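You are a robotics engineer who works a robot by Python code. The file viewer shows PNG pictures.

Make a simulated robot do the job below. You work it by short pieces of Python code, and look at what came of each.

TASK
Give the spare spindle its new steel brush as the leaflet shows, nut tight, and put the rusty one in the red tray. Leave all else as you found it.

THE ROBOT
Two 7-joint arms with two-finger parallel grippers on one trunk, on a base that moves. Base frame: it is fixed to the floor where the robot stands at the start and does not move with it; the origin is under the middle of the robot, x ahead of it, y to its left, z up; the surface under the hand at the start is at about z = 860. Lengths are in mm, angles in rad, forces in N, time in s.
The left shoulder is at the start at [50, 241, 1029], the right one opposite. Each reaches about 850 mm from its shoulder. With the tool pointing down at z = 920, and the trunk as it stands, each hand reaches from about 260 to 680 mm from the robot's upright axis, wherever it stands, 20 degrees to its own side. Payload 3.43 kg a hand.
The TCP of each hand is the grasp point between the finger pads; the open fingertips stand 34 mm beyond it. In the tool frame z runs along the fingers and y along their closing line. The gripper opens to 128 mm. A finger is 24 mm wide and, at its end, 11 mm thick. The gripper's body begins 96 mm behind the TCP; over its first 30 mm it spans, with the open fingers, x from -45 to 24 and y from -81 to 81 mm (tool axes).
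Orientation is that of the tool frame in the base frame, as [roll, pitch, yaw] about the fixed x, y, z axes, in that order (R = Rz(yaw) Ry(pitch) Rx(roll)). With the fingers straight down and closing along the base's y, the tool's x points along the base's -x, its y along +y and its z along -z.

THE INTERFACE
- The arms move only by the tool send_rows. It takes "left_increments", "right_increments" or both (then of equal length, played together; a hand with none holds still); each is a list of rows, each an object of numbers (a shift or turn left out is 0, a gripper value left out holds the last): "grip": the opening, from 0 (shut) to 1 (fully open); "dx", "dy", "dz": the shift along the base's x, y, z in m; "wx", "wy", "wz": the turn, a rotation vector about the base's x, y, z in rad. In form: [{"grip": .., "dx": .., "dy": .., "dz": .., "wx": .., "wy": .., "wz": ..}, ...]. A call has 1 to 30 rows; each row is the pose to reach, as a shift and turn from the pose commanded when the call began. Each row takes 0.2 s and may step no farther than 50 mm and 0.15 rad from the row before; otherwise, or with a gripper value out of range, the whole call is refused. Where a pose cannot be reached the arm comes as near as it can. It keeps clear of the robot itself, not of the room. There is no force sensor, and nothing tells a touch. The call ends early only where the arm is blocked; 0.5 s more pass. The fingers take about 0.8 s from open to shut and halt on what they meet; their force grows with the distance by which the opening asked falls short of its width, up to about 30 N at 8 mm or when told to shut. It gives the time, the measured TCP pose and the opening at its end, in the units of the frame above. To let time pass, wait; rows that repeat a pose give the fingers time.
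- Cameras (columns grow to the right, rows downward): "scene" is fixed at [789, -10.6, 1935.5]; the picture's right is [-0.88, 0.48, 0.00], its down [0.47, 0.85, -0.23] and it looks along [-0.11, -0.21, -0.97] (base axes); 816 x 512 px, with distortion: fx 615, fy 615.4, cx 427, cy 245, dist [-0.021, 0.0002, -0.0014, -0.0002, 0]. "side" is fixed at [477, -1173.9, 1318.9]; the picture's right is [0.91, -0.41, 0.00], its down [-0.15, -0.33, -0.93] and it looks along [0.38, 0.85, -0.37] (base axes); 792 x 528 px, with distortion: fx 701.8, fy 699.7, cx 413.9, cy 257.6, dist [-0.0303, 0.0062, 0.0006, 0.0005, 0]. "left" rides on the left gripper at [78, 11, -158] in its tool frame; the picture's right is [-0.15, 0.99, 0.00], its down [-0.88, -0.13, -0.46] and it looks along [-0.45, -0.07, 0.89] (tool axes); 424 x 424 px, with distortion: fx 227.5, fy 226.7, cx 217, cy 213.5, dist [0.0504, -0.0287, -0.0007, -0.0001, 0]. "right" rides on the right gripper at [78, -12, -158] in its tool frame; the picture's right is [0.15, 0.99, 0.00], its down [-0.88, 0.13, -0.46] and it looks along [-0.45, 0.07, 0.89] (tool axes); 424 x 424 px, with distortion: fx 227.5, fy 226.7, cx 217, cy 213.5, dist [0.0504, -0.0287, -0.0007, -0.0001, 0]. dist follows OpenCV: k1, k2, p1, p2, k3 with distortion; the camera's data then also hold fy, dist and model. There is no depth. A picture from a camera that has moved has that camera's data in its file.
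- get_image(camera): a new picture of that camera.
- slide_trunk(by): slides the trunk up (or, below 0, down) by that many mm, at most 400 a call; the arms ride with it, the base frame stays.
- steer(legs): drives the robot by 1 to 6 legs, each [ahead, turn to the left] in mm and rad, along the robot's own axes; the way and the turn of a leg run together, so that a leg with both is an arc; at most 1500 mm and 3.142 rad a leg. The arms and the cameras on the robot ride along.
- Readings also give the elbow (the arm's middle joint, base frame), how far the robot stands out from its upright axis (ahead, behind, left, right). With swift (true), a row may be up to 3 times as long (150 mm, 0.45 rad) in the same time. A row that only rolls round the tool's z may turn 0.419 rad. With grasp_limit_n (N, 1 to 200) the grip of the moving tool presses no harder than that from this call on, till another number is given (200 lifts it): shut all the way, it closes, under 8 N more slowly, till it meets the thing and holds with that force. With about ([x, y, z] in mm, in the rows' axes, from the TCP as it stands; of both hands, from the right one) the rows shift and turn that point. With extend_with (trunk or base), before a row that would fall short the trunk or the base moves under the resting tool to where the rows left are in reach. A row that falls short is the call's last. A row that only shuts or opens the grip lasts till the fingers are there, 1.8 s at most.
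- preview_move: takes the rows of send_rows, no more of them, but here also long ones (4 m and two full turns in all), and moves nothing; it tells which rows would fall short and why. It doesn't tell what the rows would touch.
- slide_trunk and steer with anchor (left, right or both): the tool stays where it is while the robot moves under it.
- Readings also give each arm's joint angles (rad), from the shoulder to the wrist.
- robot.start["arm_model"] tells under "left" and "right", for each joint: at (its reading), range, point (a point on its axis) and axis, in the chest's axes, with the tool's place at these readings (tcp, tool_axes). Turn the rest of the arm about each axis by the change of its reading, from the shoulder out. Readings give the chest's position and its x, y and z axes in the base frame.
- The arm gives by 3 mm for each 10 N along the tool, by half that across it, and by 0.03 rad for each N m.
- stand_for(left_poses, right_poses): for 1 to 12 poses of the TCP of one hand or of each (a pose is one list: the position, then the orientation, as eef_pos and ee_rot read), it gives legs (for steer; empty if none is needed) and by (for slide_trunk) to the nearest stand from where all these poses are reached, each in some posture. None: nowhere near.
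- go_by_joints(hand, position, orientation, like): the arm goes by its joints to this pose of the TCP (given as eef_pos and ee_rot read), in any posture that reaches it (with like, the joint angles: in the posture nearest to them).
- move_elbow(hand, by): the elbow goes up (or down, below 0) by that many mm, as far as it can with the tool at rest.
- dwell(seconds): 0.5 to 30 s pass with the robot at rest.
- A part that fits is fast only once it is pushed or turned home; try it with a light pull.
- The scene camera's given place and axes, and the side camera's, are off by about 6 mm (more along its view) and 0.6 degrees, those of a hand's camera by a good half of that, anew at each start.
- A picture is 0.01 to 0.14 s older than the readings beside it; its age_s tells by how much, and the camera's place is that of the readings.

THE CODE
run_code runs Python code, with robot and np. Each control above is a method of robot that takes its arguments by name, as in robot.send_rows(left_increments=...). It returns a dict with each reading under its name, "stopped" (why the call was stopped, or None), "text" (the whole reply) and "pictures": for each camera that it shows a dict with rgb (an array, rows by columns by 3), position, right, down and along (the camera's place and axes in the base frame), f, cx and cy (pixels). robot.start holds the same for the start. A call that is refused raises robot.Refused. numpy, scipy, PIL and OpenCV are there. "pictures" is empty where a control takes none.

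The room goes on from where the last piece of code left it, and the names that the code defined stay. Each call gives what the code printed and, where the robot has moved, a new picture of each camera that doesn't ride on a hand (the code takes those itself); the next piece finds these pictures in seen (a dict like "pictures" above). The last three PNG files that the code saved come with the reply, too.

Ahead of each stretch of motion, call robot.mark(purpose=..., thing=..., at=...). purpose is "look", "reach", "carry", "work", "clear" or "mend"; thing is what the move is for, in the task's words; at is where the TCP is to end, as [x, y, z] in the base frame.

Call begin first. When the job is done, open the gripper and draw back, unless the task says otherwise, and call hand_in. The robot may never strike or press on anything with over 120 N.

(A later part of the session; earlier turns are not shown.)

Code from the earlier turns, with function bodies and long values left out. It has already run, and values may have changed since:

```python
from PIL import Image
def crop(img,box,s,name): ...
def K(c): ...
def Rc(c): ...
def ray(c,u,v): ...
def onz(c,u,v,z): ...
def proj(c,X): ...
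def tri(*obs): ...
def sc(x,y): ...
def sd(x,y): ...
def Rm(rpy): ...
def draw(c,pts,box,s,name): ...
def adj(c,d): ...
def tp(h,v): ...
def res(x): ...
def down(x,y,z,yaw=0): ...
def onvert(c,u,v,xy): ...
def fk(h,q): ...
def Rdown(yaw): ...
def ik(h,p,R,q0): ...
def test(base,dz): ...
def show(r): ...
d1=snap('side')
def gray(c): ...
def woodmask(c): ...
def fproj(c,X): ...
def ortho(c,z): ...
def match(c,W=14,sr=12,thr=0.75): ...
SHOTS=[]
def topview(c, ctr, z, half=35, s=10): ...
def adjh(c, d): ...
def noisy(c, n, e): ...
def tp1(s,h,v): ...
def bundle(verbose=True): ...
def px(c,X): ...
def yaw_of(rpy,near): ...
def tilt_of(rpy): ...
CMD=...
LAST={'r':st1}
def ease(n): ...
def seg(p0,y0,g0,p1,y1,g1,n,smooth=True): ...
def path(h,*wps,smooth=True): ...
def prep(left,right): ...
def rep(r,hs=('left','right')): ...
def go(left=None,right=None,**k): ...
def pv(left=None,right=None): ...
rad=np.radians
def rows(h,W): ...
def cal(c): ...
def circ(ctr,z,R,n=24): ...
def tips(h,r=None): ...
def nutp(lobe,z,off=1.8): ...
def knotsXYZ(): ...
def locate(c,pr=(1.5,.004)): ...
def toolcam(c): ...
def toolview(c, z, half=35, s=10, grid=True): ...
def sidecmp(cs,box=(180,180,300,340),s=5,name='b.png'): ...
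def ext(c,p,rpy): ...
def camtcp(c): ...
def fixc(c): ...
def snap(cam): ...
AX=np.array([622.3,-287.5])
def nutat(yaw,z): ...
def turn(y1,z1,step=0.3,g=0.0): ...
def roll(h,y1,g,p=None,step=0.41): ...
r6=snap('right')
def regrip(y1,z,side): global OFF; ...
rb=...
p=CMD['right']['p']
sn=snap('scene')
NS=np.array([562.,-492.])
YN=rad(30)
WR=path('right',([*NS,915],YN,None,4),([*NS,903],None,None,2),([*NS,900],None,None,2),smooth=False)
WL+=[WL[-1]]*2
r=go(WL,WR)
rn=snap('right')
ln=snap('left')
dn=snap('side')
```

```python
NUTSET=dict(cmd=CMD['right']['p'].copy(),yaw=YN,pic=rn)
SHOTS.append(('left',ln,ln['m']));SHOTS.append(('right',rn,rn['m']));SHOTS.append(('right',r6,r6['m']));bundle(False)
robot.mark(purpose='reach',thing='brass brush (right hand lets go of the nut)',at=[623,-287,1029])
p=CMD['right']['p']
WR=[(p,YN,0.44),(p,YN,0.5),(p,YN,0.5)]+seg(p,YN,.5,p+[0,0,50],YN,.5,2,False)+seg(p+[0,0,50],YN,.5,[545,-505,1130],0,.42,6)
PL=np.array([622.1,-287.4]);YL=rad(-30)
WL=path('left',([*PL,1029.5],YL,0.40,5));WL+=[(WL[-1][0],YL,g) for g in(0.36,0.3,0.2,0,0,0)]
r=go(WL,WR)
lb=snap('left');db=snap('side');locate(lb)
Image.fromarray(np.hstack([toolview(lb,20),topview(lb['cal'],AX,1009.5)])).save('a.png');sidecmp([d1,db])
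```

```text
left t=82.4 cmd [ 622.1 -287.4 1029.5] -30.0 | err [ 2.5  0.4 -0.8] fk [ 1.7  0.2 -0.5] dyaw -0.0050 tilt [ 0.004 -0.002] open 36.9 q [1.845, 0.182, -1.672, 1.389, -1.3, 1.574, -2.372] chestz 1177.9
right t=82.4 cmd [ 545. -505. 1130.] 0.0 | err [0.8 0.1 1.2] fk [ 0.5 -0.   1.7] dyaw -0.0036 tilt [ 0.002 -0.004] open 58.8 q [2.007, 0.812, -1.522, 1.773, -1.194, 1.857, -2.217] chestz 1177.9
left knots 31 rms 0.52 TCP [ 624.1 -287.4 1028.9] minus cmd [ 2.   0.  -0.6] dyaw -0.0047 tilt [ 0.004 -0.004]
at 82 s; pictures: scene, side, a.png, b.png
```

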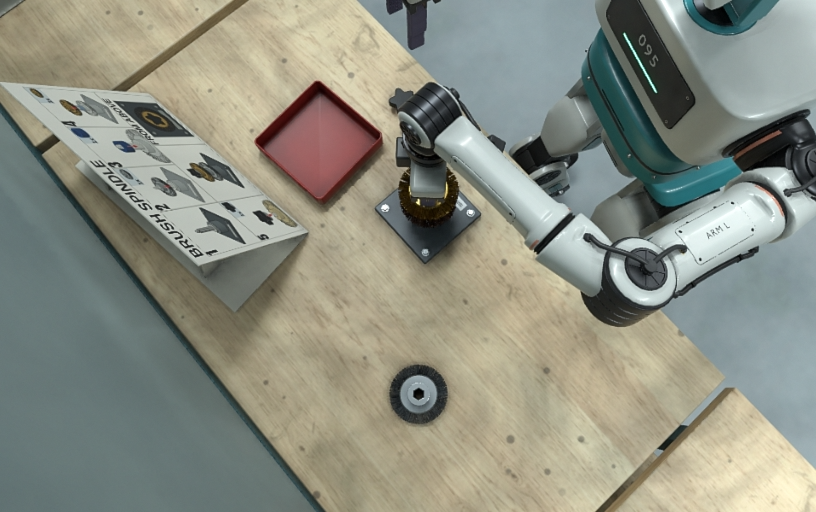

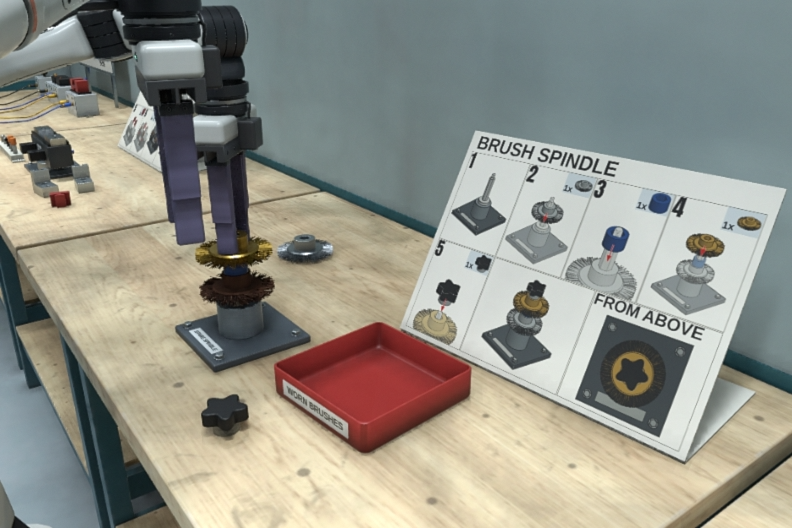

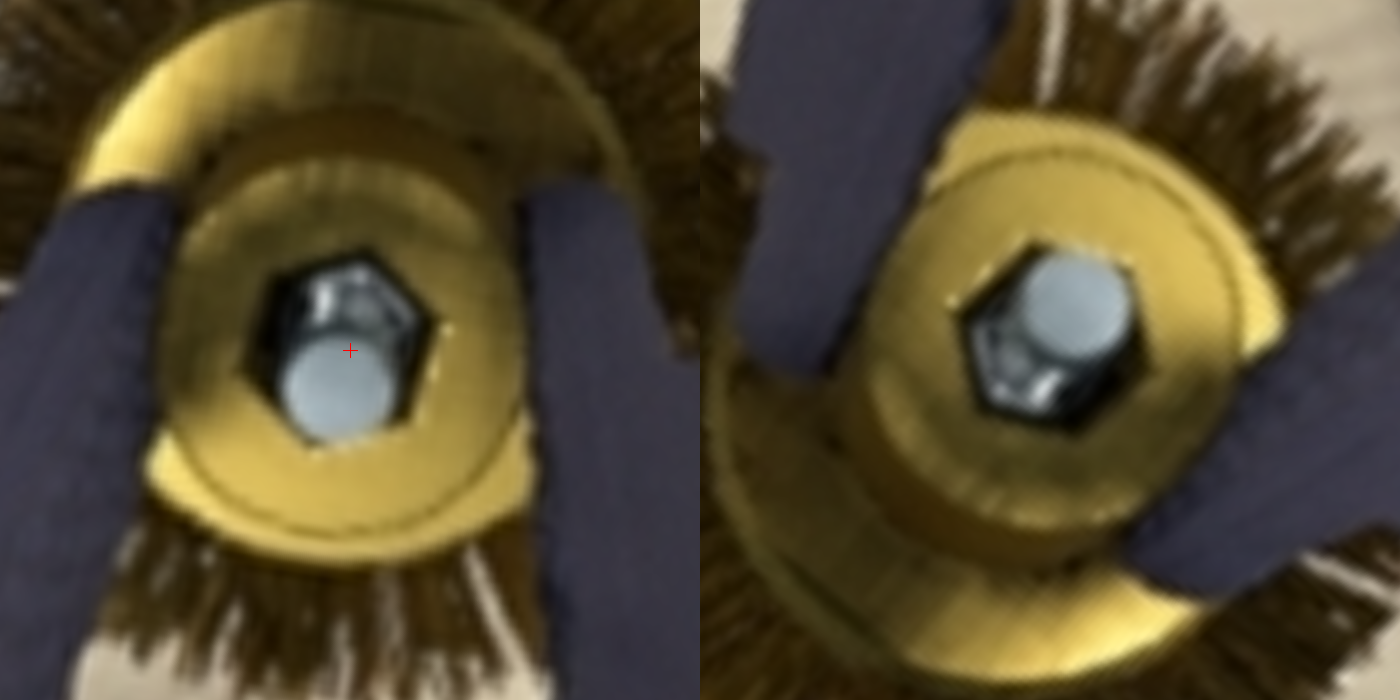

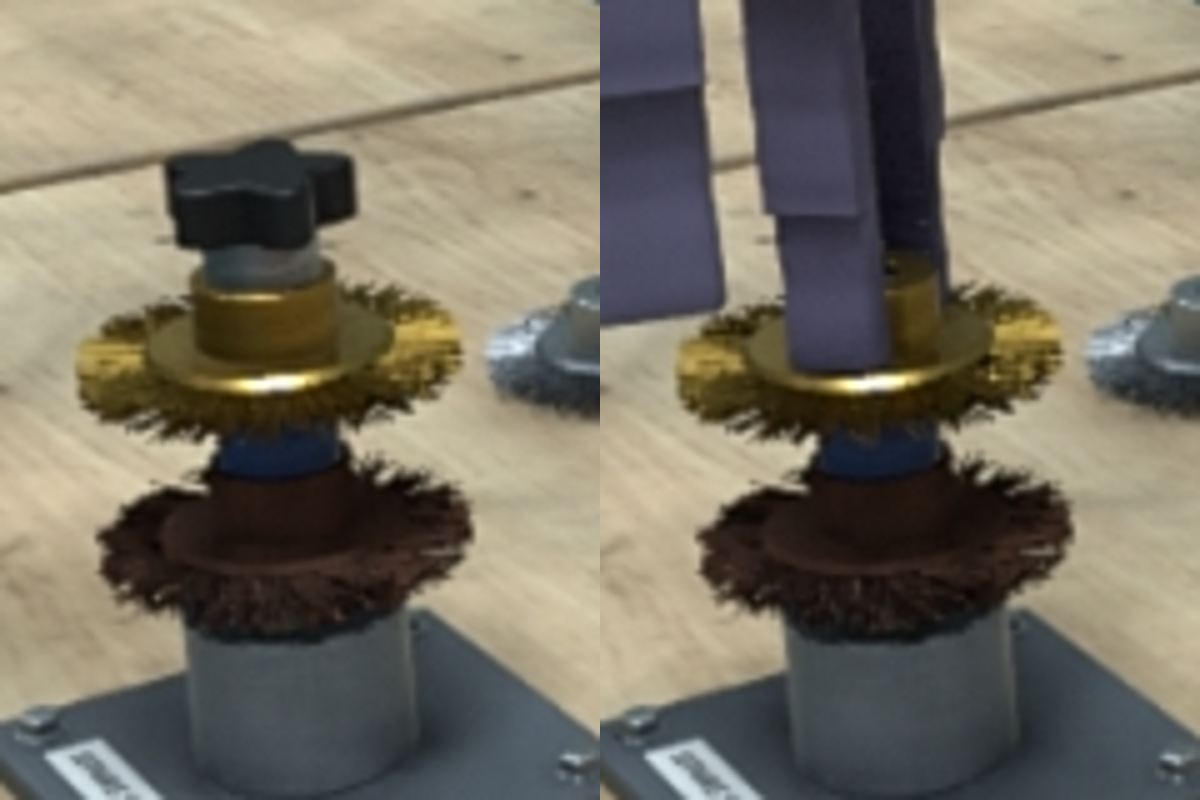

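```python
BRASSREF=dict(cmd=CMD['left']['p'].copy(),yaw=YL,pic=lb)
BS=np.array([590.,-65.])
robot.mark(purpose='carry',thing='brass brush (set aside on the bench)',at=[591,-65,910])
p=CMD['left']['p']
WL=[(p+[0,0,z],YL,0) for z in(3,9,18,29,41,54,64)]
WL+=seg(WL[-1][0],YL,0,[603,-160,1070],YL,0,4,False)
WL+=seg(WL[-1][0],YL,0,[592,-78,1000],YL,0,3,False)
WL+=seg(WL[-1][0],YL,0,[*BS,925],YL,0,2,False)+[(np.array([*BS,z]),YL,0) for z in(915,911.5,910.3,910.3)]
c=CMD['right'];WR=[(c['p'],c['yaw'],c['g'])]*11+path('right',([622,-287.5,1072],0,0.42,7))
pv(WL,WR)
r=go(WL,WR)
lc=snap('left');rc=snap('right');dc=snap('side');sc_=snap('scene');locate(lc);locate(rc)
Image.fromarray(np.hstack([toolview(lc,20),topview(rc['cal'],AX,1005)])).save('a.png');sidecmp([dc],(180,180,340,340),6)
```

```text
every row is in reach
left t=86.6 cmd [590.  -65.  910.3] -30.0 | err [ 0.8 -1.2 -0.2] fk [ 0.8 -0.6 -0.6] dyaw -0.0050 tilt [-0.     0.003] open 36.9 q [1.676, 0.901, -1.806, 1.963, -1.567, 1.403, -2.512] chestz 1178.2
right t=86.6 cmd [ 622.  -287.5 1072. ] 0.0 | err [0.3 1.1 0.6] fk [-0.1  0.5  0.9] dyaw -0.0036 tilt [ 0.002 -0.004] open 53.5 q [1.885, 0.131, -1.592, 1.309, -1.278, 1.67, -2.053] chestz 1178.2
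left knots 8 rms 0.52 TCP [591.  -66.  910.1] minus cmd [ 1.  -1.  -0.2] dyaw -0.0051 tilt [-0.002 -0.003]
right knots 25 rms 1.16 TCP [ 622.5 -287.3 1072.9] minus cmd [0.5 0.2 0.9] dyaw -0.005 tilt [-0.001 -0.001]
at 87 s; pictures: scene, side, a.png, b.png
```

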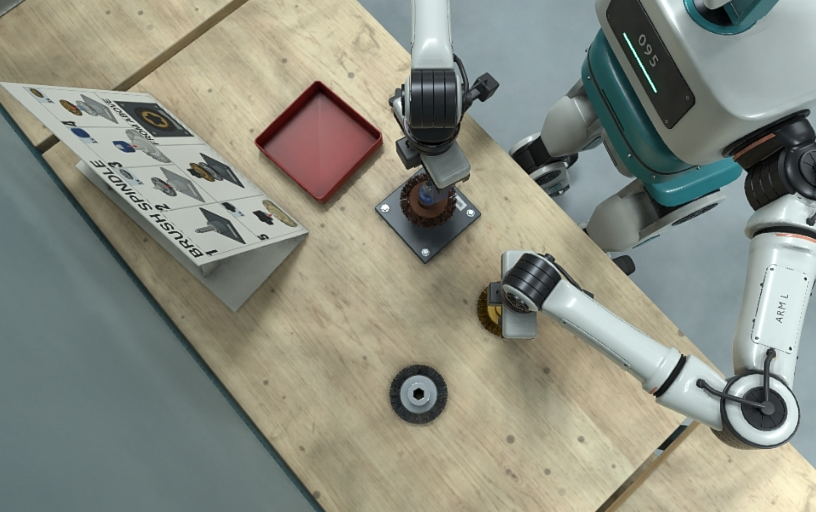

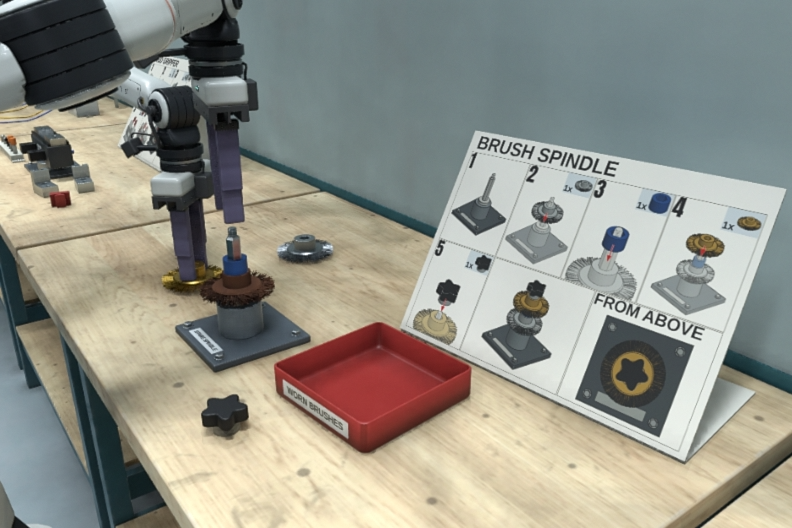

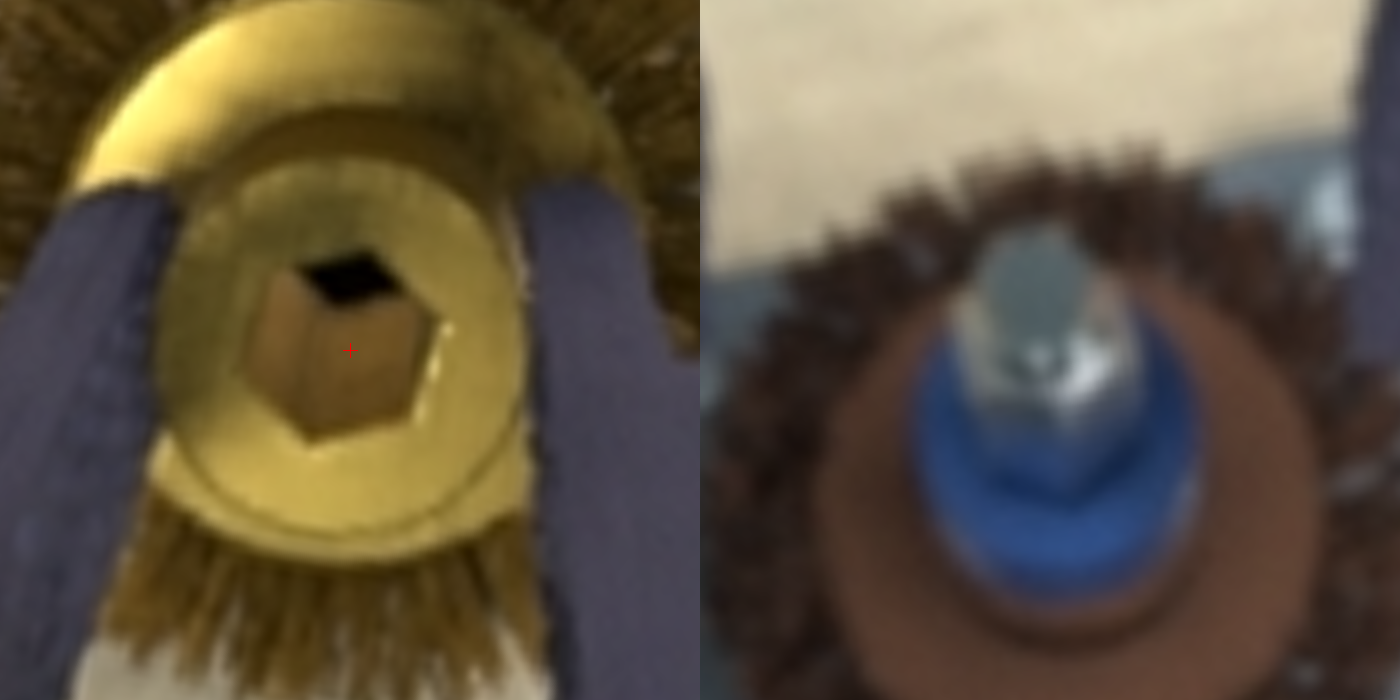

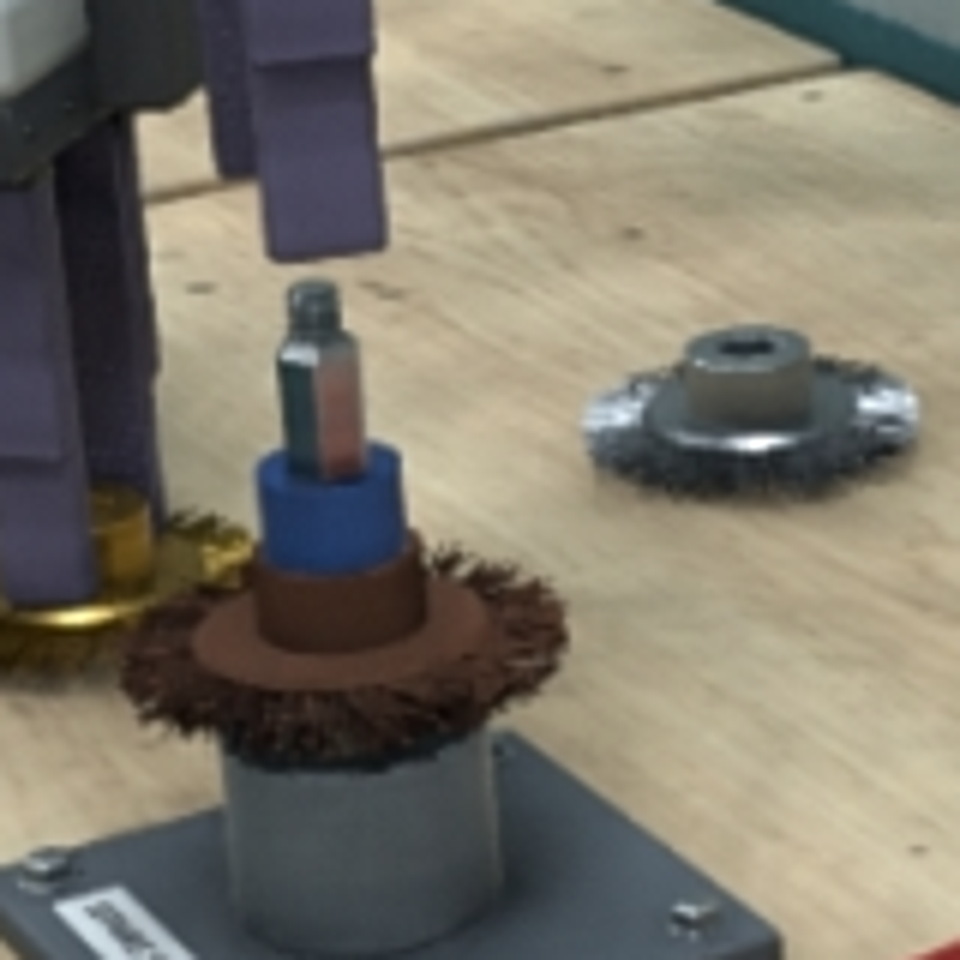

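```python
BRASSSET=dict(cmd=CMD['left']['p'].copy(),yaw=YL,pic=lc)
Dc=cal(dc)
def s6(x,y): return (180+(x+.5)/6-.5,180+(y+.5)/6-.5)
for nm,(x,y) in dict(tip=(312,288),thrL=(289,315),thrR=(339,312),hexTopL=(278,355),hexTopR=(358,348),spTopL=(253,465),spTopR=(401,458),hubL=(243,560),hubR=(420,545)).items(): print(nm,onvert(Dc,*s6(x,y),AX))
robot.mark(purpose='reach',thing='blue spacer (left hand leaves the brass brush for the new brush)',at=[622.5,-287.3,995])
p=CMD['left']['p'];NB=np.array([792.4,-13.]);YP=rad(-43.5)
WL=[(p,YL,0.33),(p,YL,0.42),(p,YL,0.42),(p+[0,0,10],YL,0.42),(p+[0,0,30],YL,0.42)]+seg(p+[0,0,30],YL,.42,[*(NB-[.8,-.5]),948],YP,.42,7)+[(np.array([*(NB-[.8,-.5]),948]),YP,.42)]
PR=np.array([622.0,-287.6])
WR=path('right',([*PR,994.3],0,0.36,6));WR+=[(WR[-1][0],0,g) for g in(0.33,0.28,0.2,0,0,0,0)]
pv(WL,WR)
r=go(WL,WR)
ld=snap('left');rd=snap('right');dd=snap('side');locate(ld);locate(rd)
Image.fromarray(np.hstack([topview(ld['cal'],NB,891),toolview(rd,17.5)])).save('a.png');sidecmp([dd],(160,180,340,340),6)
```

```text
tip (0.6, 1019.9)
thrL (-4.7, 1014.1)
thrR (5.8, 1013.9)
hexTopL (-7.9, 1005.2)
hexTopR (9.1, 1005.2)
spTopL (-15.4, 980.2)
spTopR (16.2, 978.7)
hubL (-19.6, 958.0)
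hubR (18.7, 957.6)
left hand would fall short: row 9, 10, 11, 12, 13 (row 9: joint 7 at its end (1 is at the shoulder); short by 9.0 mm and 0.017 rad; another posture of the arm reaches the last pose; with extend_with the robot looks for a place from which the rows are in reach)
left t=89.0 cmd [791.6 -12.5 948. ] -43.5 | err [-88.  -22.1  -3.7] fk [-87.9 -22.   -4.1] dyaw 0.0916 tilt [-0.001  0.002] open 54.2 q [1.597, 0.77, -1.604, 1.463, -1.55, 1.559, -3.014] chestz 1177.9
right t=89.0 cmd [ 622.  -287.6  994.3] 0.0 | err [ 1.2 -0.2  1.1] fk [0.1 1.1 0.9] dyaw 0.0036 tilt [ 0.002 -0.004] open 30.9 q [1.773, 0.152, -1.677, 1.389, -1.361, 1.531, -2.026] chestz 1177.9
left knots 6 rms 0.46 TCP [704.6 -35.4 944.6] minus cmd [-87.  -22.9  -3.4] dyaw 0.0902 tilt [-0.     0.001]
right knots 16 rms 0.75 TCP [ 623.4 -287.2  995.5] minus cmd [1.4 0.4 1.2] dyaw 0.0024 tilt [-0.002 -0.002]
at 89 s; pictures: scene, side, a.png, b.png
```

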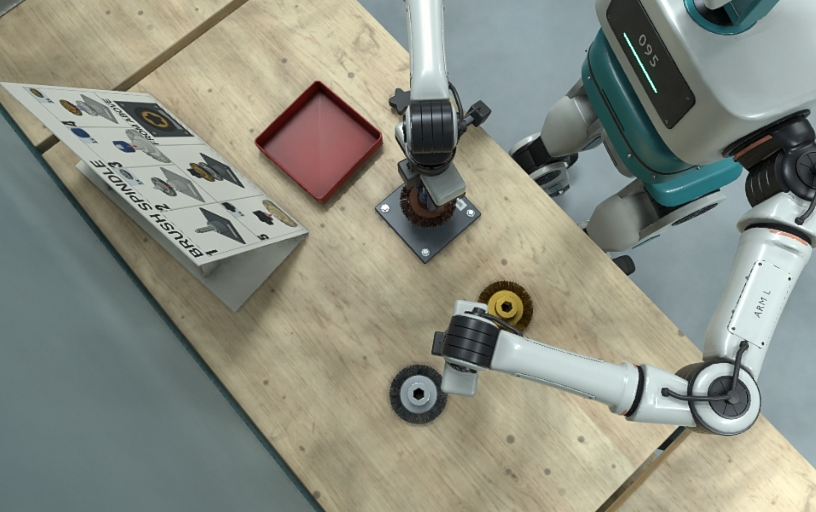

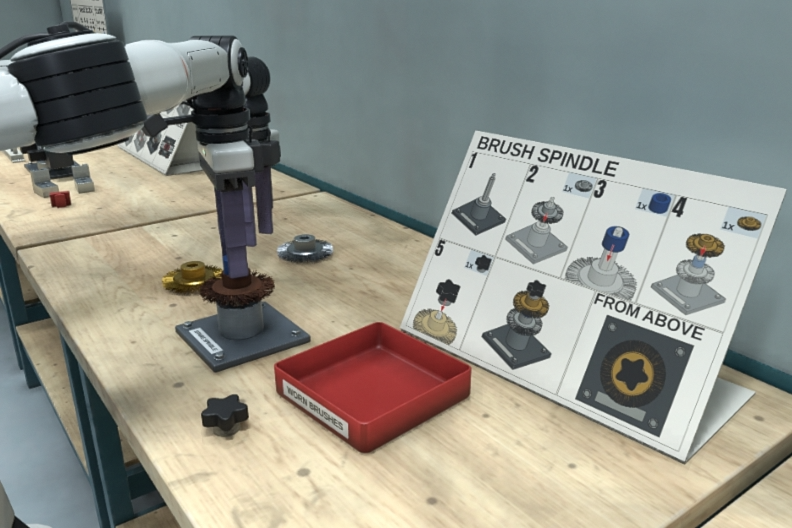

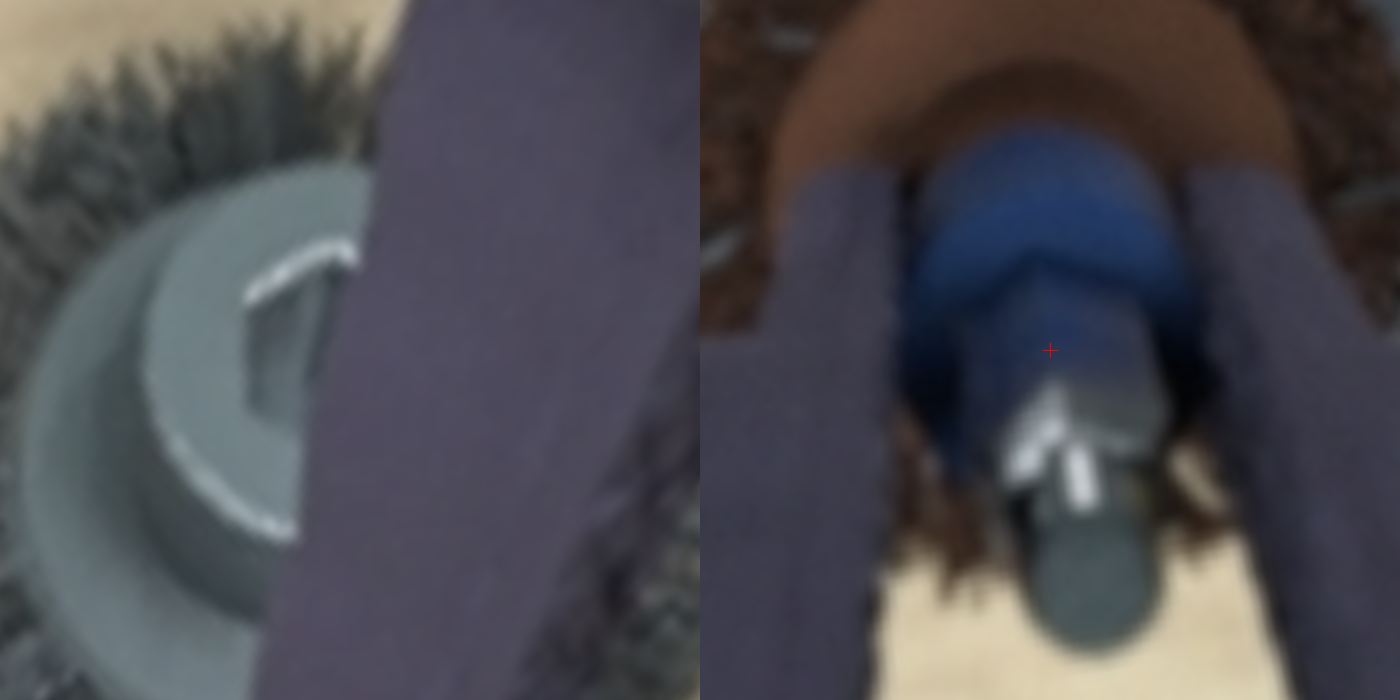

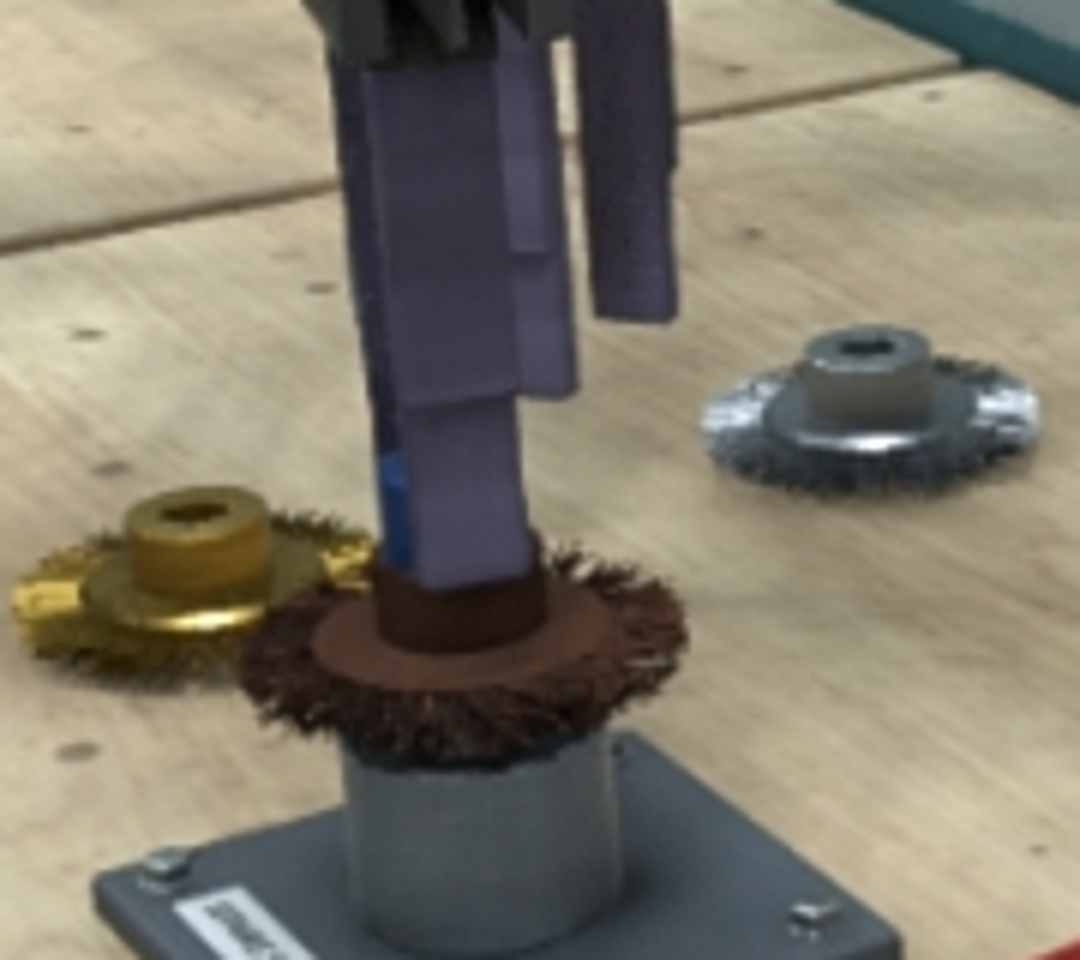

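```python
def chk(left=None,right=None,**k):
    kw,_=prep(left,right);t=robot.preview_move(**kw)['text']
    if 'every row is in reach' not in t: print(t);raise SystemExit('not in reach')
    return go(left,right,**k)
CMD['right']['g']=0.2
CMD['left'].update(p=np.array([704.0,-35.0,944.4]),yaw=rad(-43.5)+0.091,g=0.42)
SPREF=dict(cmd=CMD['right']['p'].copy(),yaw=0,pic=rd)
SS=np.array([525.,-400.]);YP=rad(16.5)
robot.mark(purpose='carry',thing='blue spacer (set aside on the bench)',at=[526,-400,898])
p=CMD['right']['p']
WR=[(p+[0,0,z],0,0) for z in(2,8,18,32,48,64,78)]
WR+=seg(WR[-1][0],0,0,[560,-360,1060],0,0,3,False)
WR+=seg(WR[-1][0],0,0,[528,-397,975],0,0,3,False)
WR+=seg(WR[-1][0],0,0,[*SS,912],0,0,2,False)+[(np.array([*SS,z]),0,0) for z in(902,898,896.5,896.5)]
WL=path('left',([*NB,945],YP,.42,9))
r=chk(WL,WR)
le=snap('left');re_=snap('right');de=snap('side');locate(le);locate(re_)
Image.fromarray(np.hstack([topview(le['cal'],NB,891),toolview(re_,17.5)])).save('a.png');sidecmp([de],(130,230,310,440),5)
```

```text
left t=93.2 cmd [792.4 -13.  945. ] 16.5 | err [ 2.7 -1.   0.6] fk [ 1.1 -2.  -0.8] dyaw 0.0026 tilt [0.003 0.003] open 54.2 q [1.583, 0.522, -1.592, 0.867, -1.552, 1.569, -2.403] chestz 1178.3
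right t=93.2 cmd [ 525.  -400.   896.5] 0.0 | err [0.3 0.1 2. ] fk [ 0.4 -1.2  0.2] dyaw 0.0036 tilt [ 0.002 -0.004] open 30.5 q [1.637, 0.606, -1.798, 1.993, -1.6, 1.374, -1.864] chestz 1178.3
left knots 10 rms 0.4 TCP [793.2 -15.3 944.9] minus cmd [ 0.8 -2.3 -0.1] dyaw 0.0028 tilt [0.001 0.   ]
right knots 2 rms 0.39 TCP [ 526.5 -401.   897.4] minus cmd [ 1.5 -1.   0.9] dyaw 0.0017 tilt [ 0.001 -0.003]
at 93 s; pictures: scene, side, a.png, b.png
```

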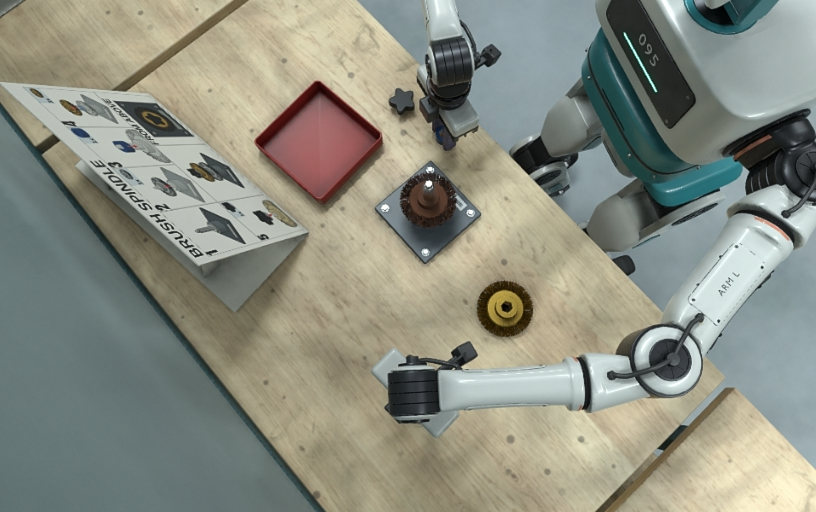

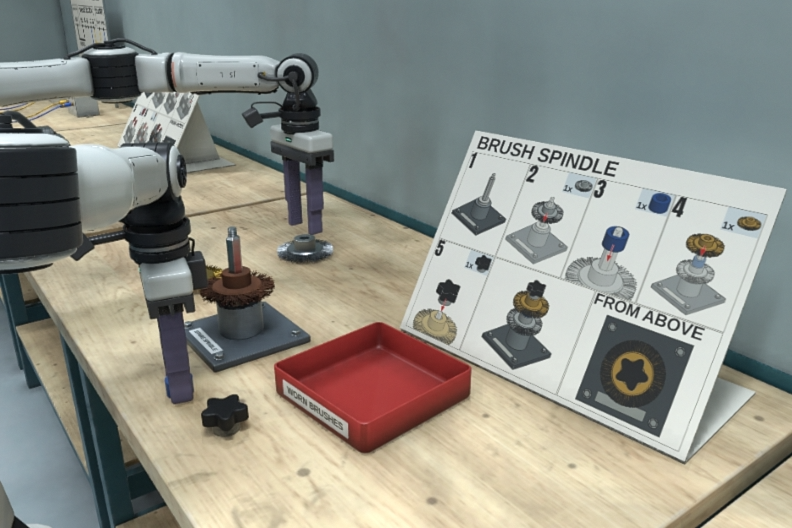

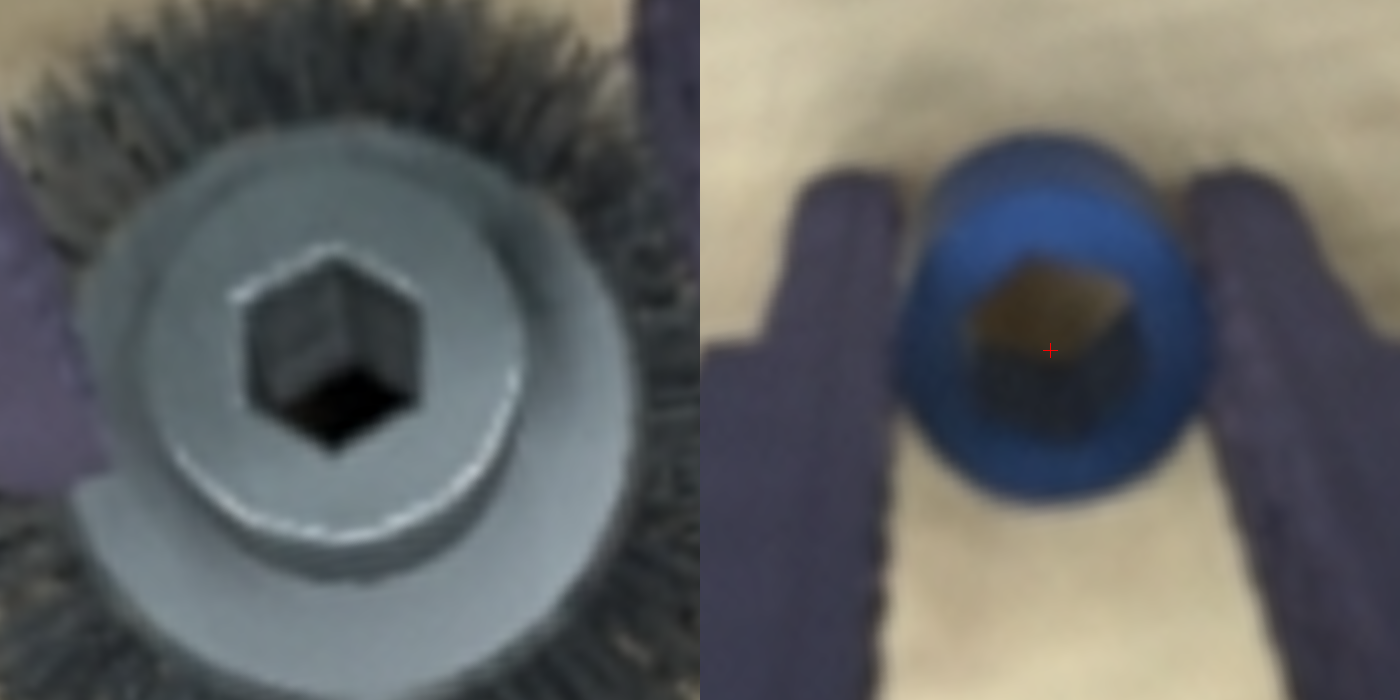

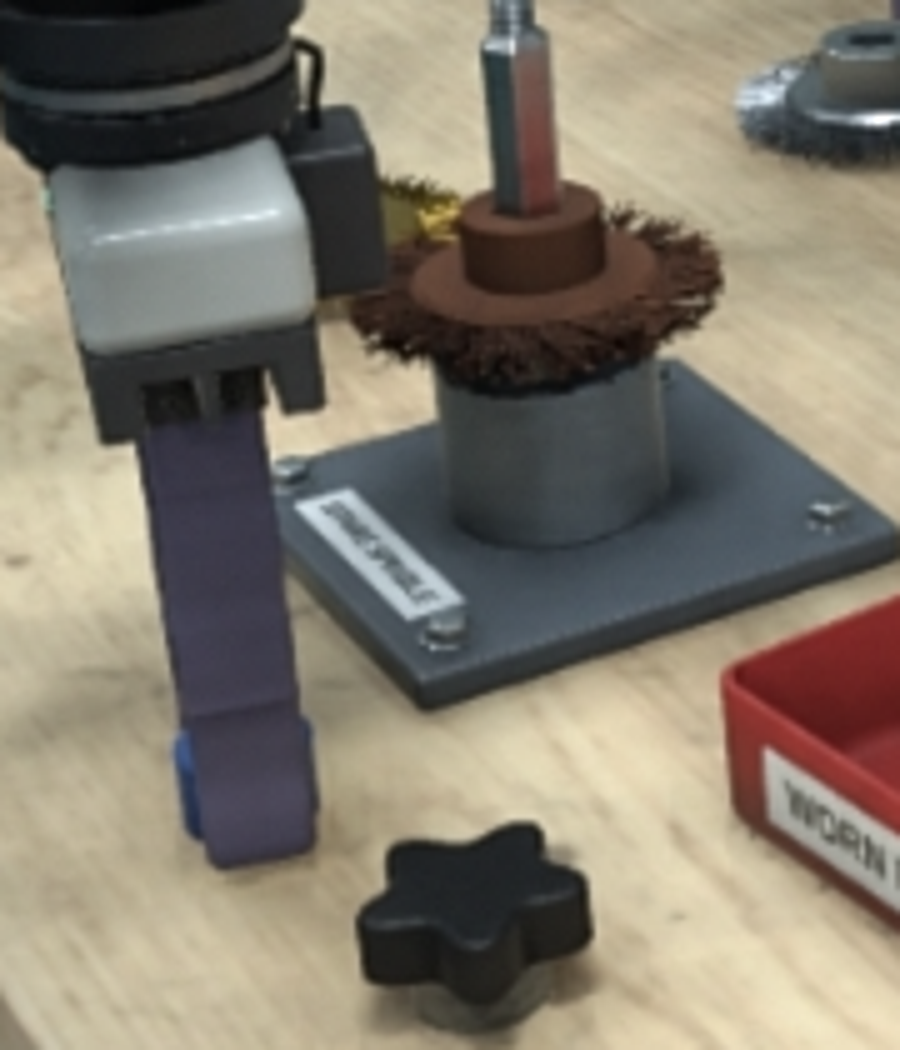

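```python
SPSET=dict(cmd=CMD['right']['p'].copy(),yaw=0,pic=re_)
robot.mark(purpose='reach',thing='rusty brush (left hand: new steel brush)',at=[623,-287,977])
p=CMD['right']['p']
WR=[(p,0,0.28),(p,0,0.37),(p,0,0.37),(p+[0,0,12],0,0.37),(p+[0,0,45],0,0.38)]
WR+=seg(WR[-1][0],0,.38,[545,-378,1030],0,.42,2,False)+seg([545,-378,1030],0,.42,[575,-342,1066],0,.42,2,False)+seg([575,-342,1066],0,.42,[616,-295,1070],0,.42,2,False)
WR+=[(np.array([*PR,1062.]),0,.42)]+seg([*PR,1062],0,.42,[*PR,975.8],0,.41,5)
WR+=[(WR[-1][0],0,g) for g in(0.36,0.3,0.2,0,0,0)]
YP=rad(17);q=np.array([791.3,-8.3,910.5]);c=CMD['left']
WL=[(np.array([*q[:2],938]),YP,.42)]+seg([*q[:2],938],YP,.42,q,YP,.41,4)+[(q,YP,g) for g in(0.38,0.34,0.3,0.2,0)]
r=chk(WL,WR)
lf=snap('left');rf=snap('right');df=snap('side');locate(lf);locate(rf)
Image.fromarray(np.hstack([toolview(lf,20),toolview(lc,20)])).save('a.png');Image.fromarray(toolview(rf,20)).save('b.png')
```

```text
left t=98.8 cmd [791.3  -8.3 910.5] 17.0 | err [ 1.3 -2.   0.7] fk [ 0.6 -2.   0.8] dyaw 0.0039 tilt [ 0.    -0.002] open 36.9 q [1.529, 0.539, -1.6, 0.883, -1.567, 1.506, -2.395] chestz 1178.0
right t=98.8 cmd [ 622.  -287.6  975.8] 0.0 | err [1.1 1.  0.8] fk [ 0.3 -0.2  1.8] dyaw -0.0036 tilt [ 0.004 -0.   ] open 37.1 q [1.742, 0.155, -1.691, 1.396, -1.386, 1.504, -2.018] chestz 1178.0
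left knots 6 rms 0.87 TCP [791.7 -10.2 911.2] minus cmd [ 0.4 -1.9  0.7] dyaw 0.0026 tilt [ 0.001 -0.004]
right knots 13 rms 1.37 TCP [ 623.5 -287.6  976.7] minus cmd [ 1.5 -0.   0.9] dyaw -0.003 tilt [0.004 0.002]
at 99 s; pictures: scene, side, a.png, b.png
```

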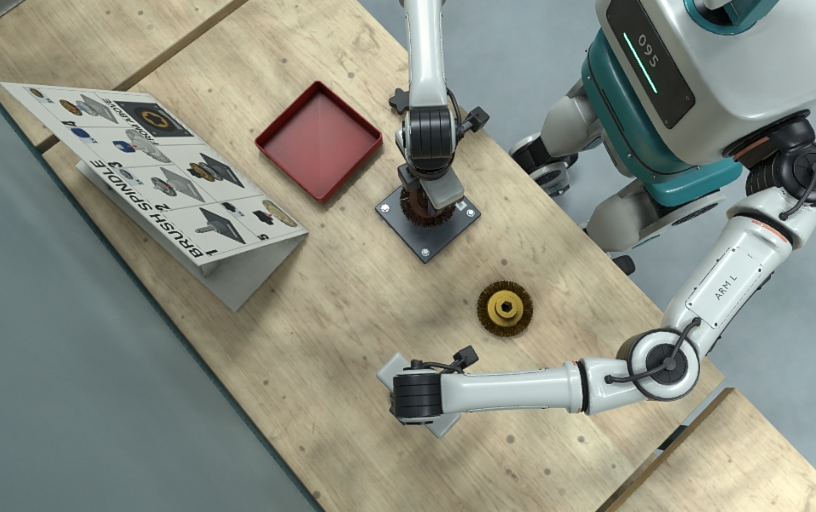

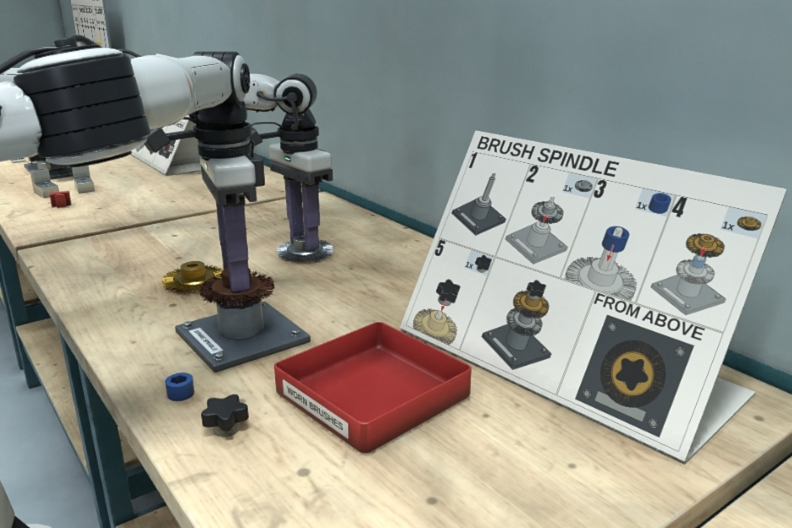

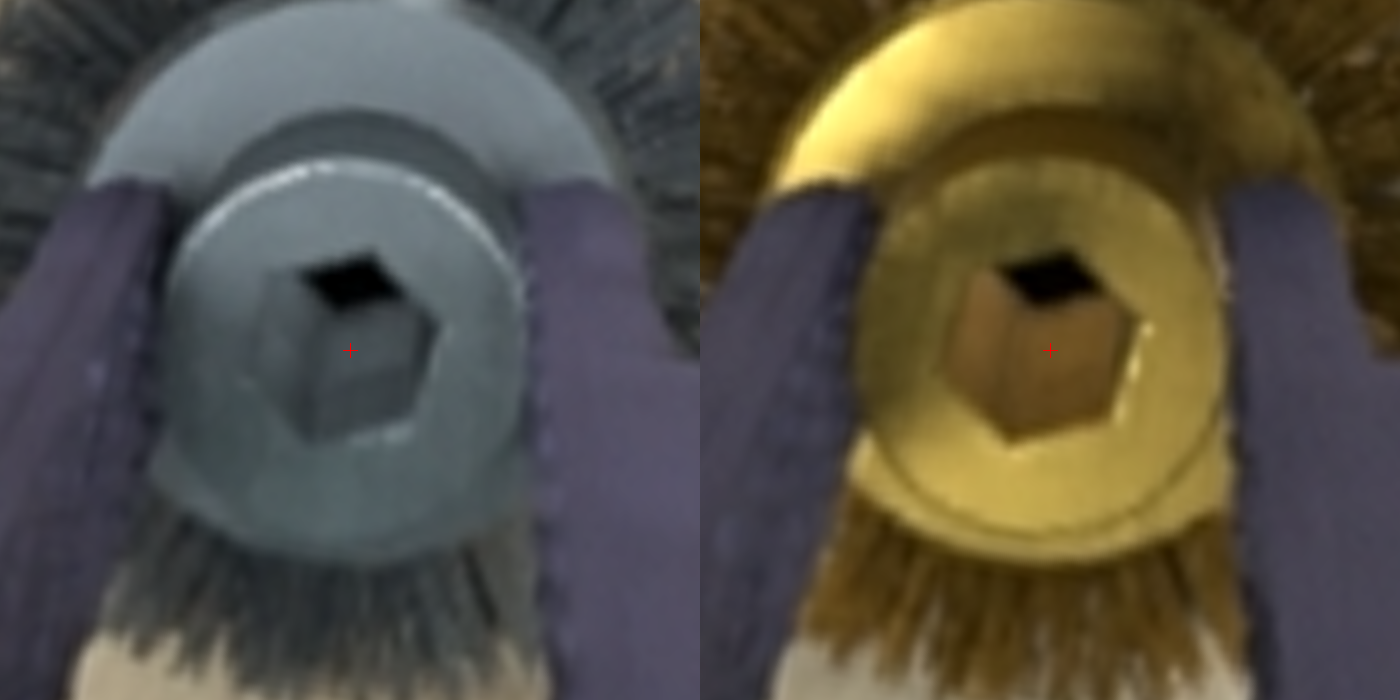

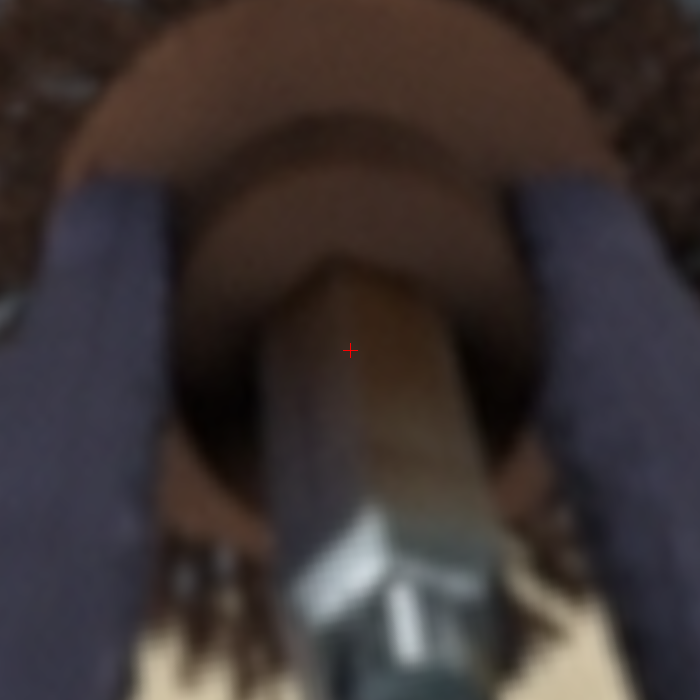

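```python
robot.mark(purpose='carry',thing='rusty brush to the red tray (left hand: new brush to the spindle)',at=[732,-492,914])
p=CMD['right']['p'];TS=np.array([731.,-492.])
WR=[(p+[0,0,z],0,0) for z in(2,8,18,32,48,64,80,96,108)]
WR+=seg(WR[-1][0],0,0,[680,-397,1075],0,0,3,False)
WR+=seg(WR[-1][0],0,0,[725,-481,1000],0,0,3,False)
WR+=seg(WR[-1][0],0,0,[*TS,930],0,0,2,False)+[(np.array([*TS,z]),0,0) for z in(919,914.5,912.5,912.5)]
c=CMD['left'];p=c['p']
WL=[(p,YP,0)]*6+[(p+[0,0,6],YP,0),(p+[0,0,28],YP,0)]
WL+=seg(WL[-1][0],YP,0,[765,-55,1030],rad(4),0,3,False)
WL+=seg(WL[-1][0],rad(4),0,[700,-160,1085],rad(-14),0,4,False)
WL+=seg(WL[-1][0],rad(-14),0,[*PL,1083],YL,0,5,True)
WL+=[WL[-1]]*2
r=chk(WL,WR)
lg=snap('left');rg=snap('right');dg=snap('side');locate(lg);locate(rg)
Image.fromarray(np.hstack([toolview(lg,20),toolview(lc,20)])).save('a.png');sidecmp([dg],(160,160,480,460),3.5)
```

```text
left t=103.5 cmd [ 622.1 -287.4 1083. ] -30.0 | err [ 2.4 -2.2  0.5] fk [ 2.1 -1.7 -0.1] dyaw 0.0070 tilt [-0.002 -0.   ] open 36.9 q [1.806, 0.161, -1.452, 1.319, -1.379, 1.775, -2.361] chestz 1179.6
right t=103.5 cmd [ 731.  -492.   912.5] 0.0 | err [1.6 0.  0.4] fk [0.5 0.2 0.5] dyaw -0.0026 tilt [0.002 0.004] open 37.1 q [1.58, 0.368, -1.71, 0.965, -1.485, 1.468, -2.649] chestz 1179.6
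left knots 30 rms 0.48 TCP [ 625.1 -288.7 1083.4] minus cmd [ 3.  -1.3  0.4] dyaw 0.0068 tilt [-0.     0.003]
right knots 3 rms 0.32 TCP [ 732.3 -491.4  913.2] minus cmd [1.3 0.6 0.7] dyaw -0.0041 tilt [-0.003  0.004]
at 103 s; pictures: scene, side, a.png, b.png
```

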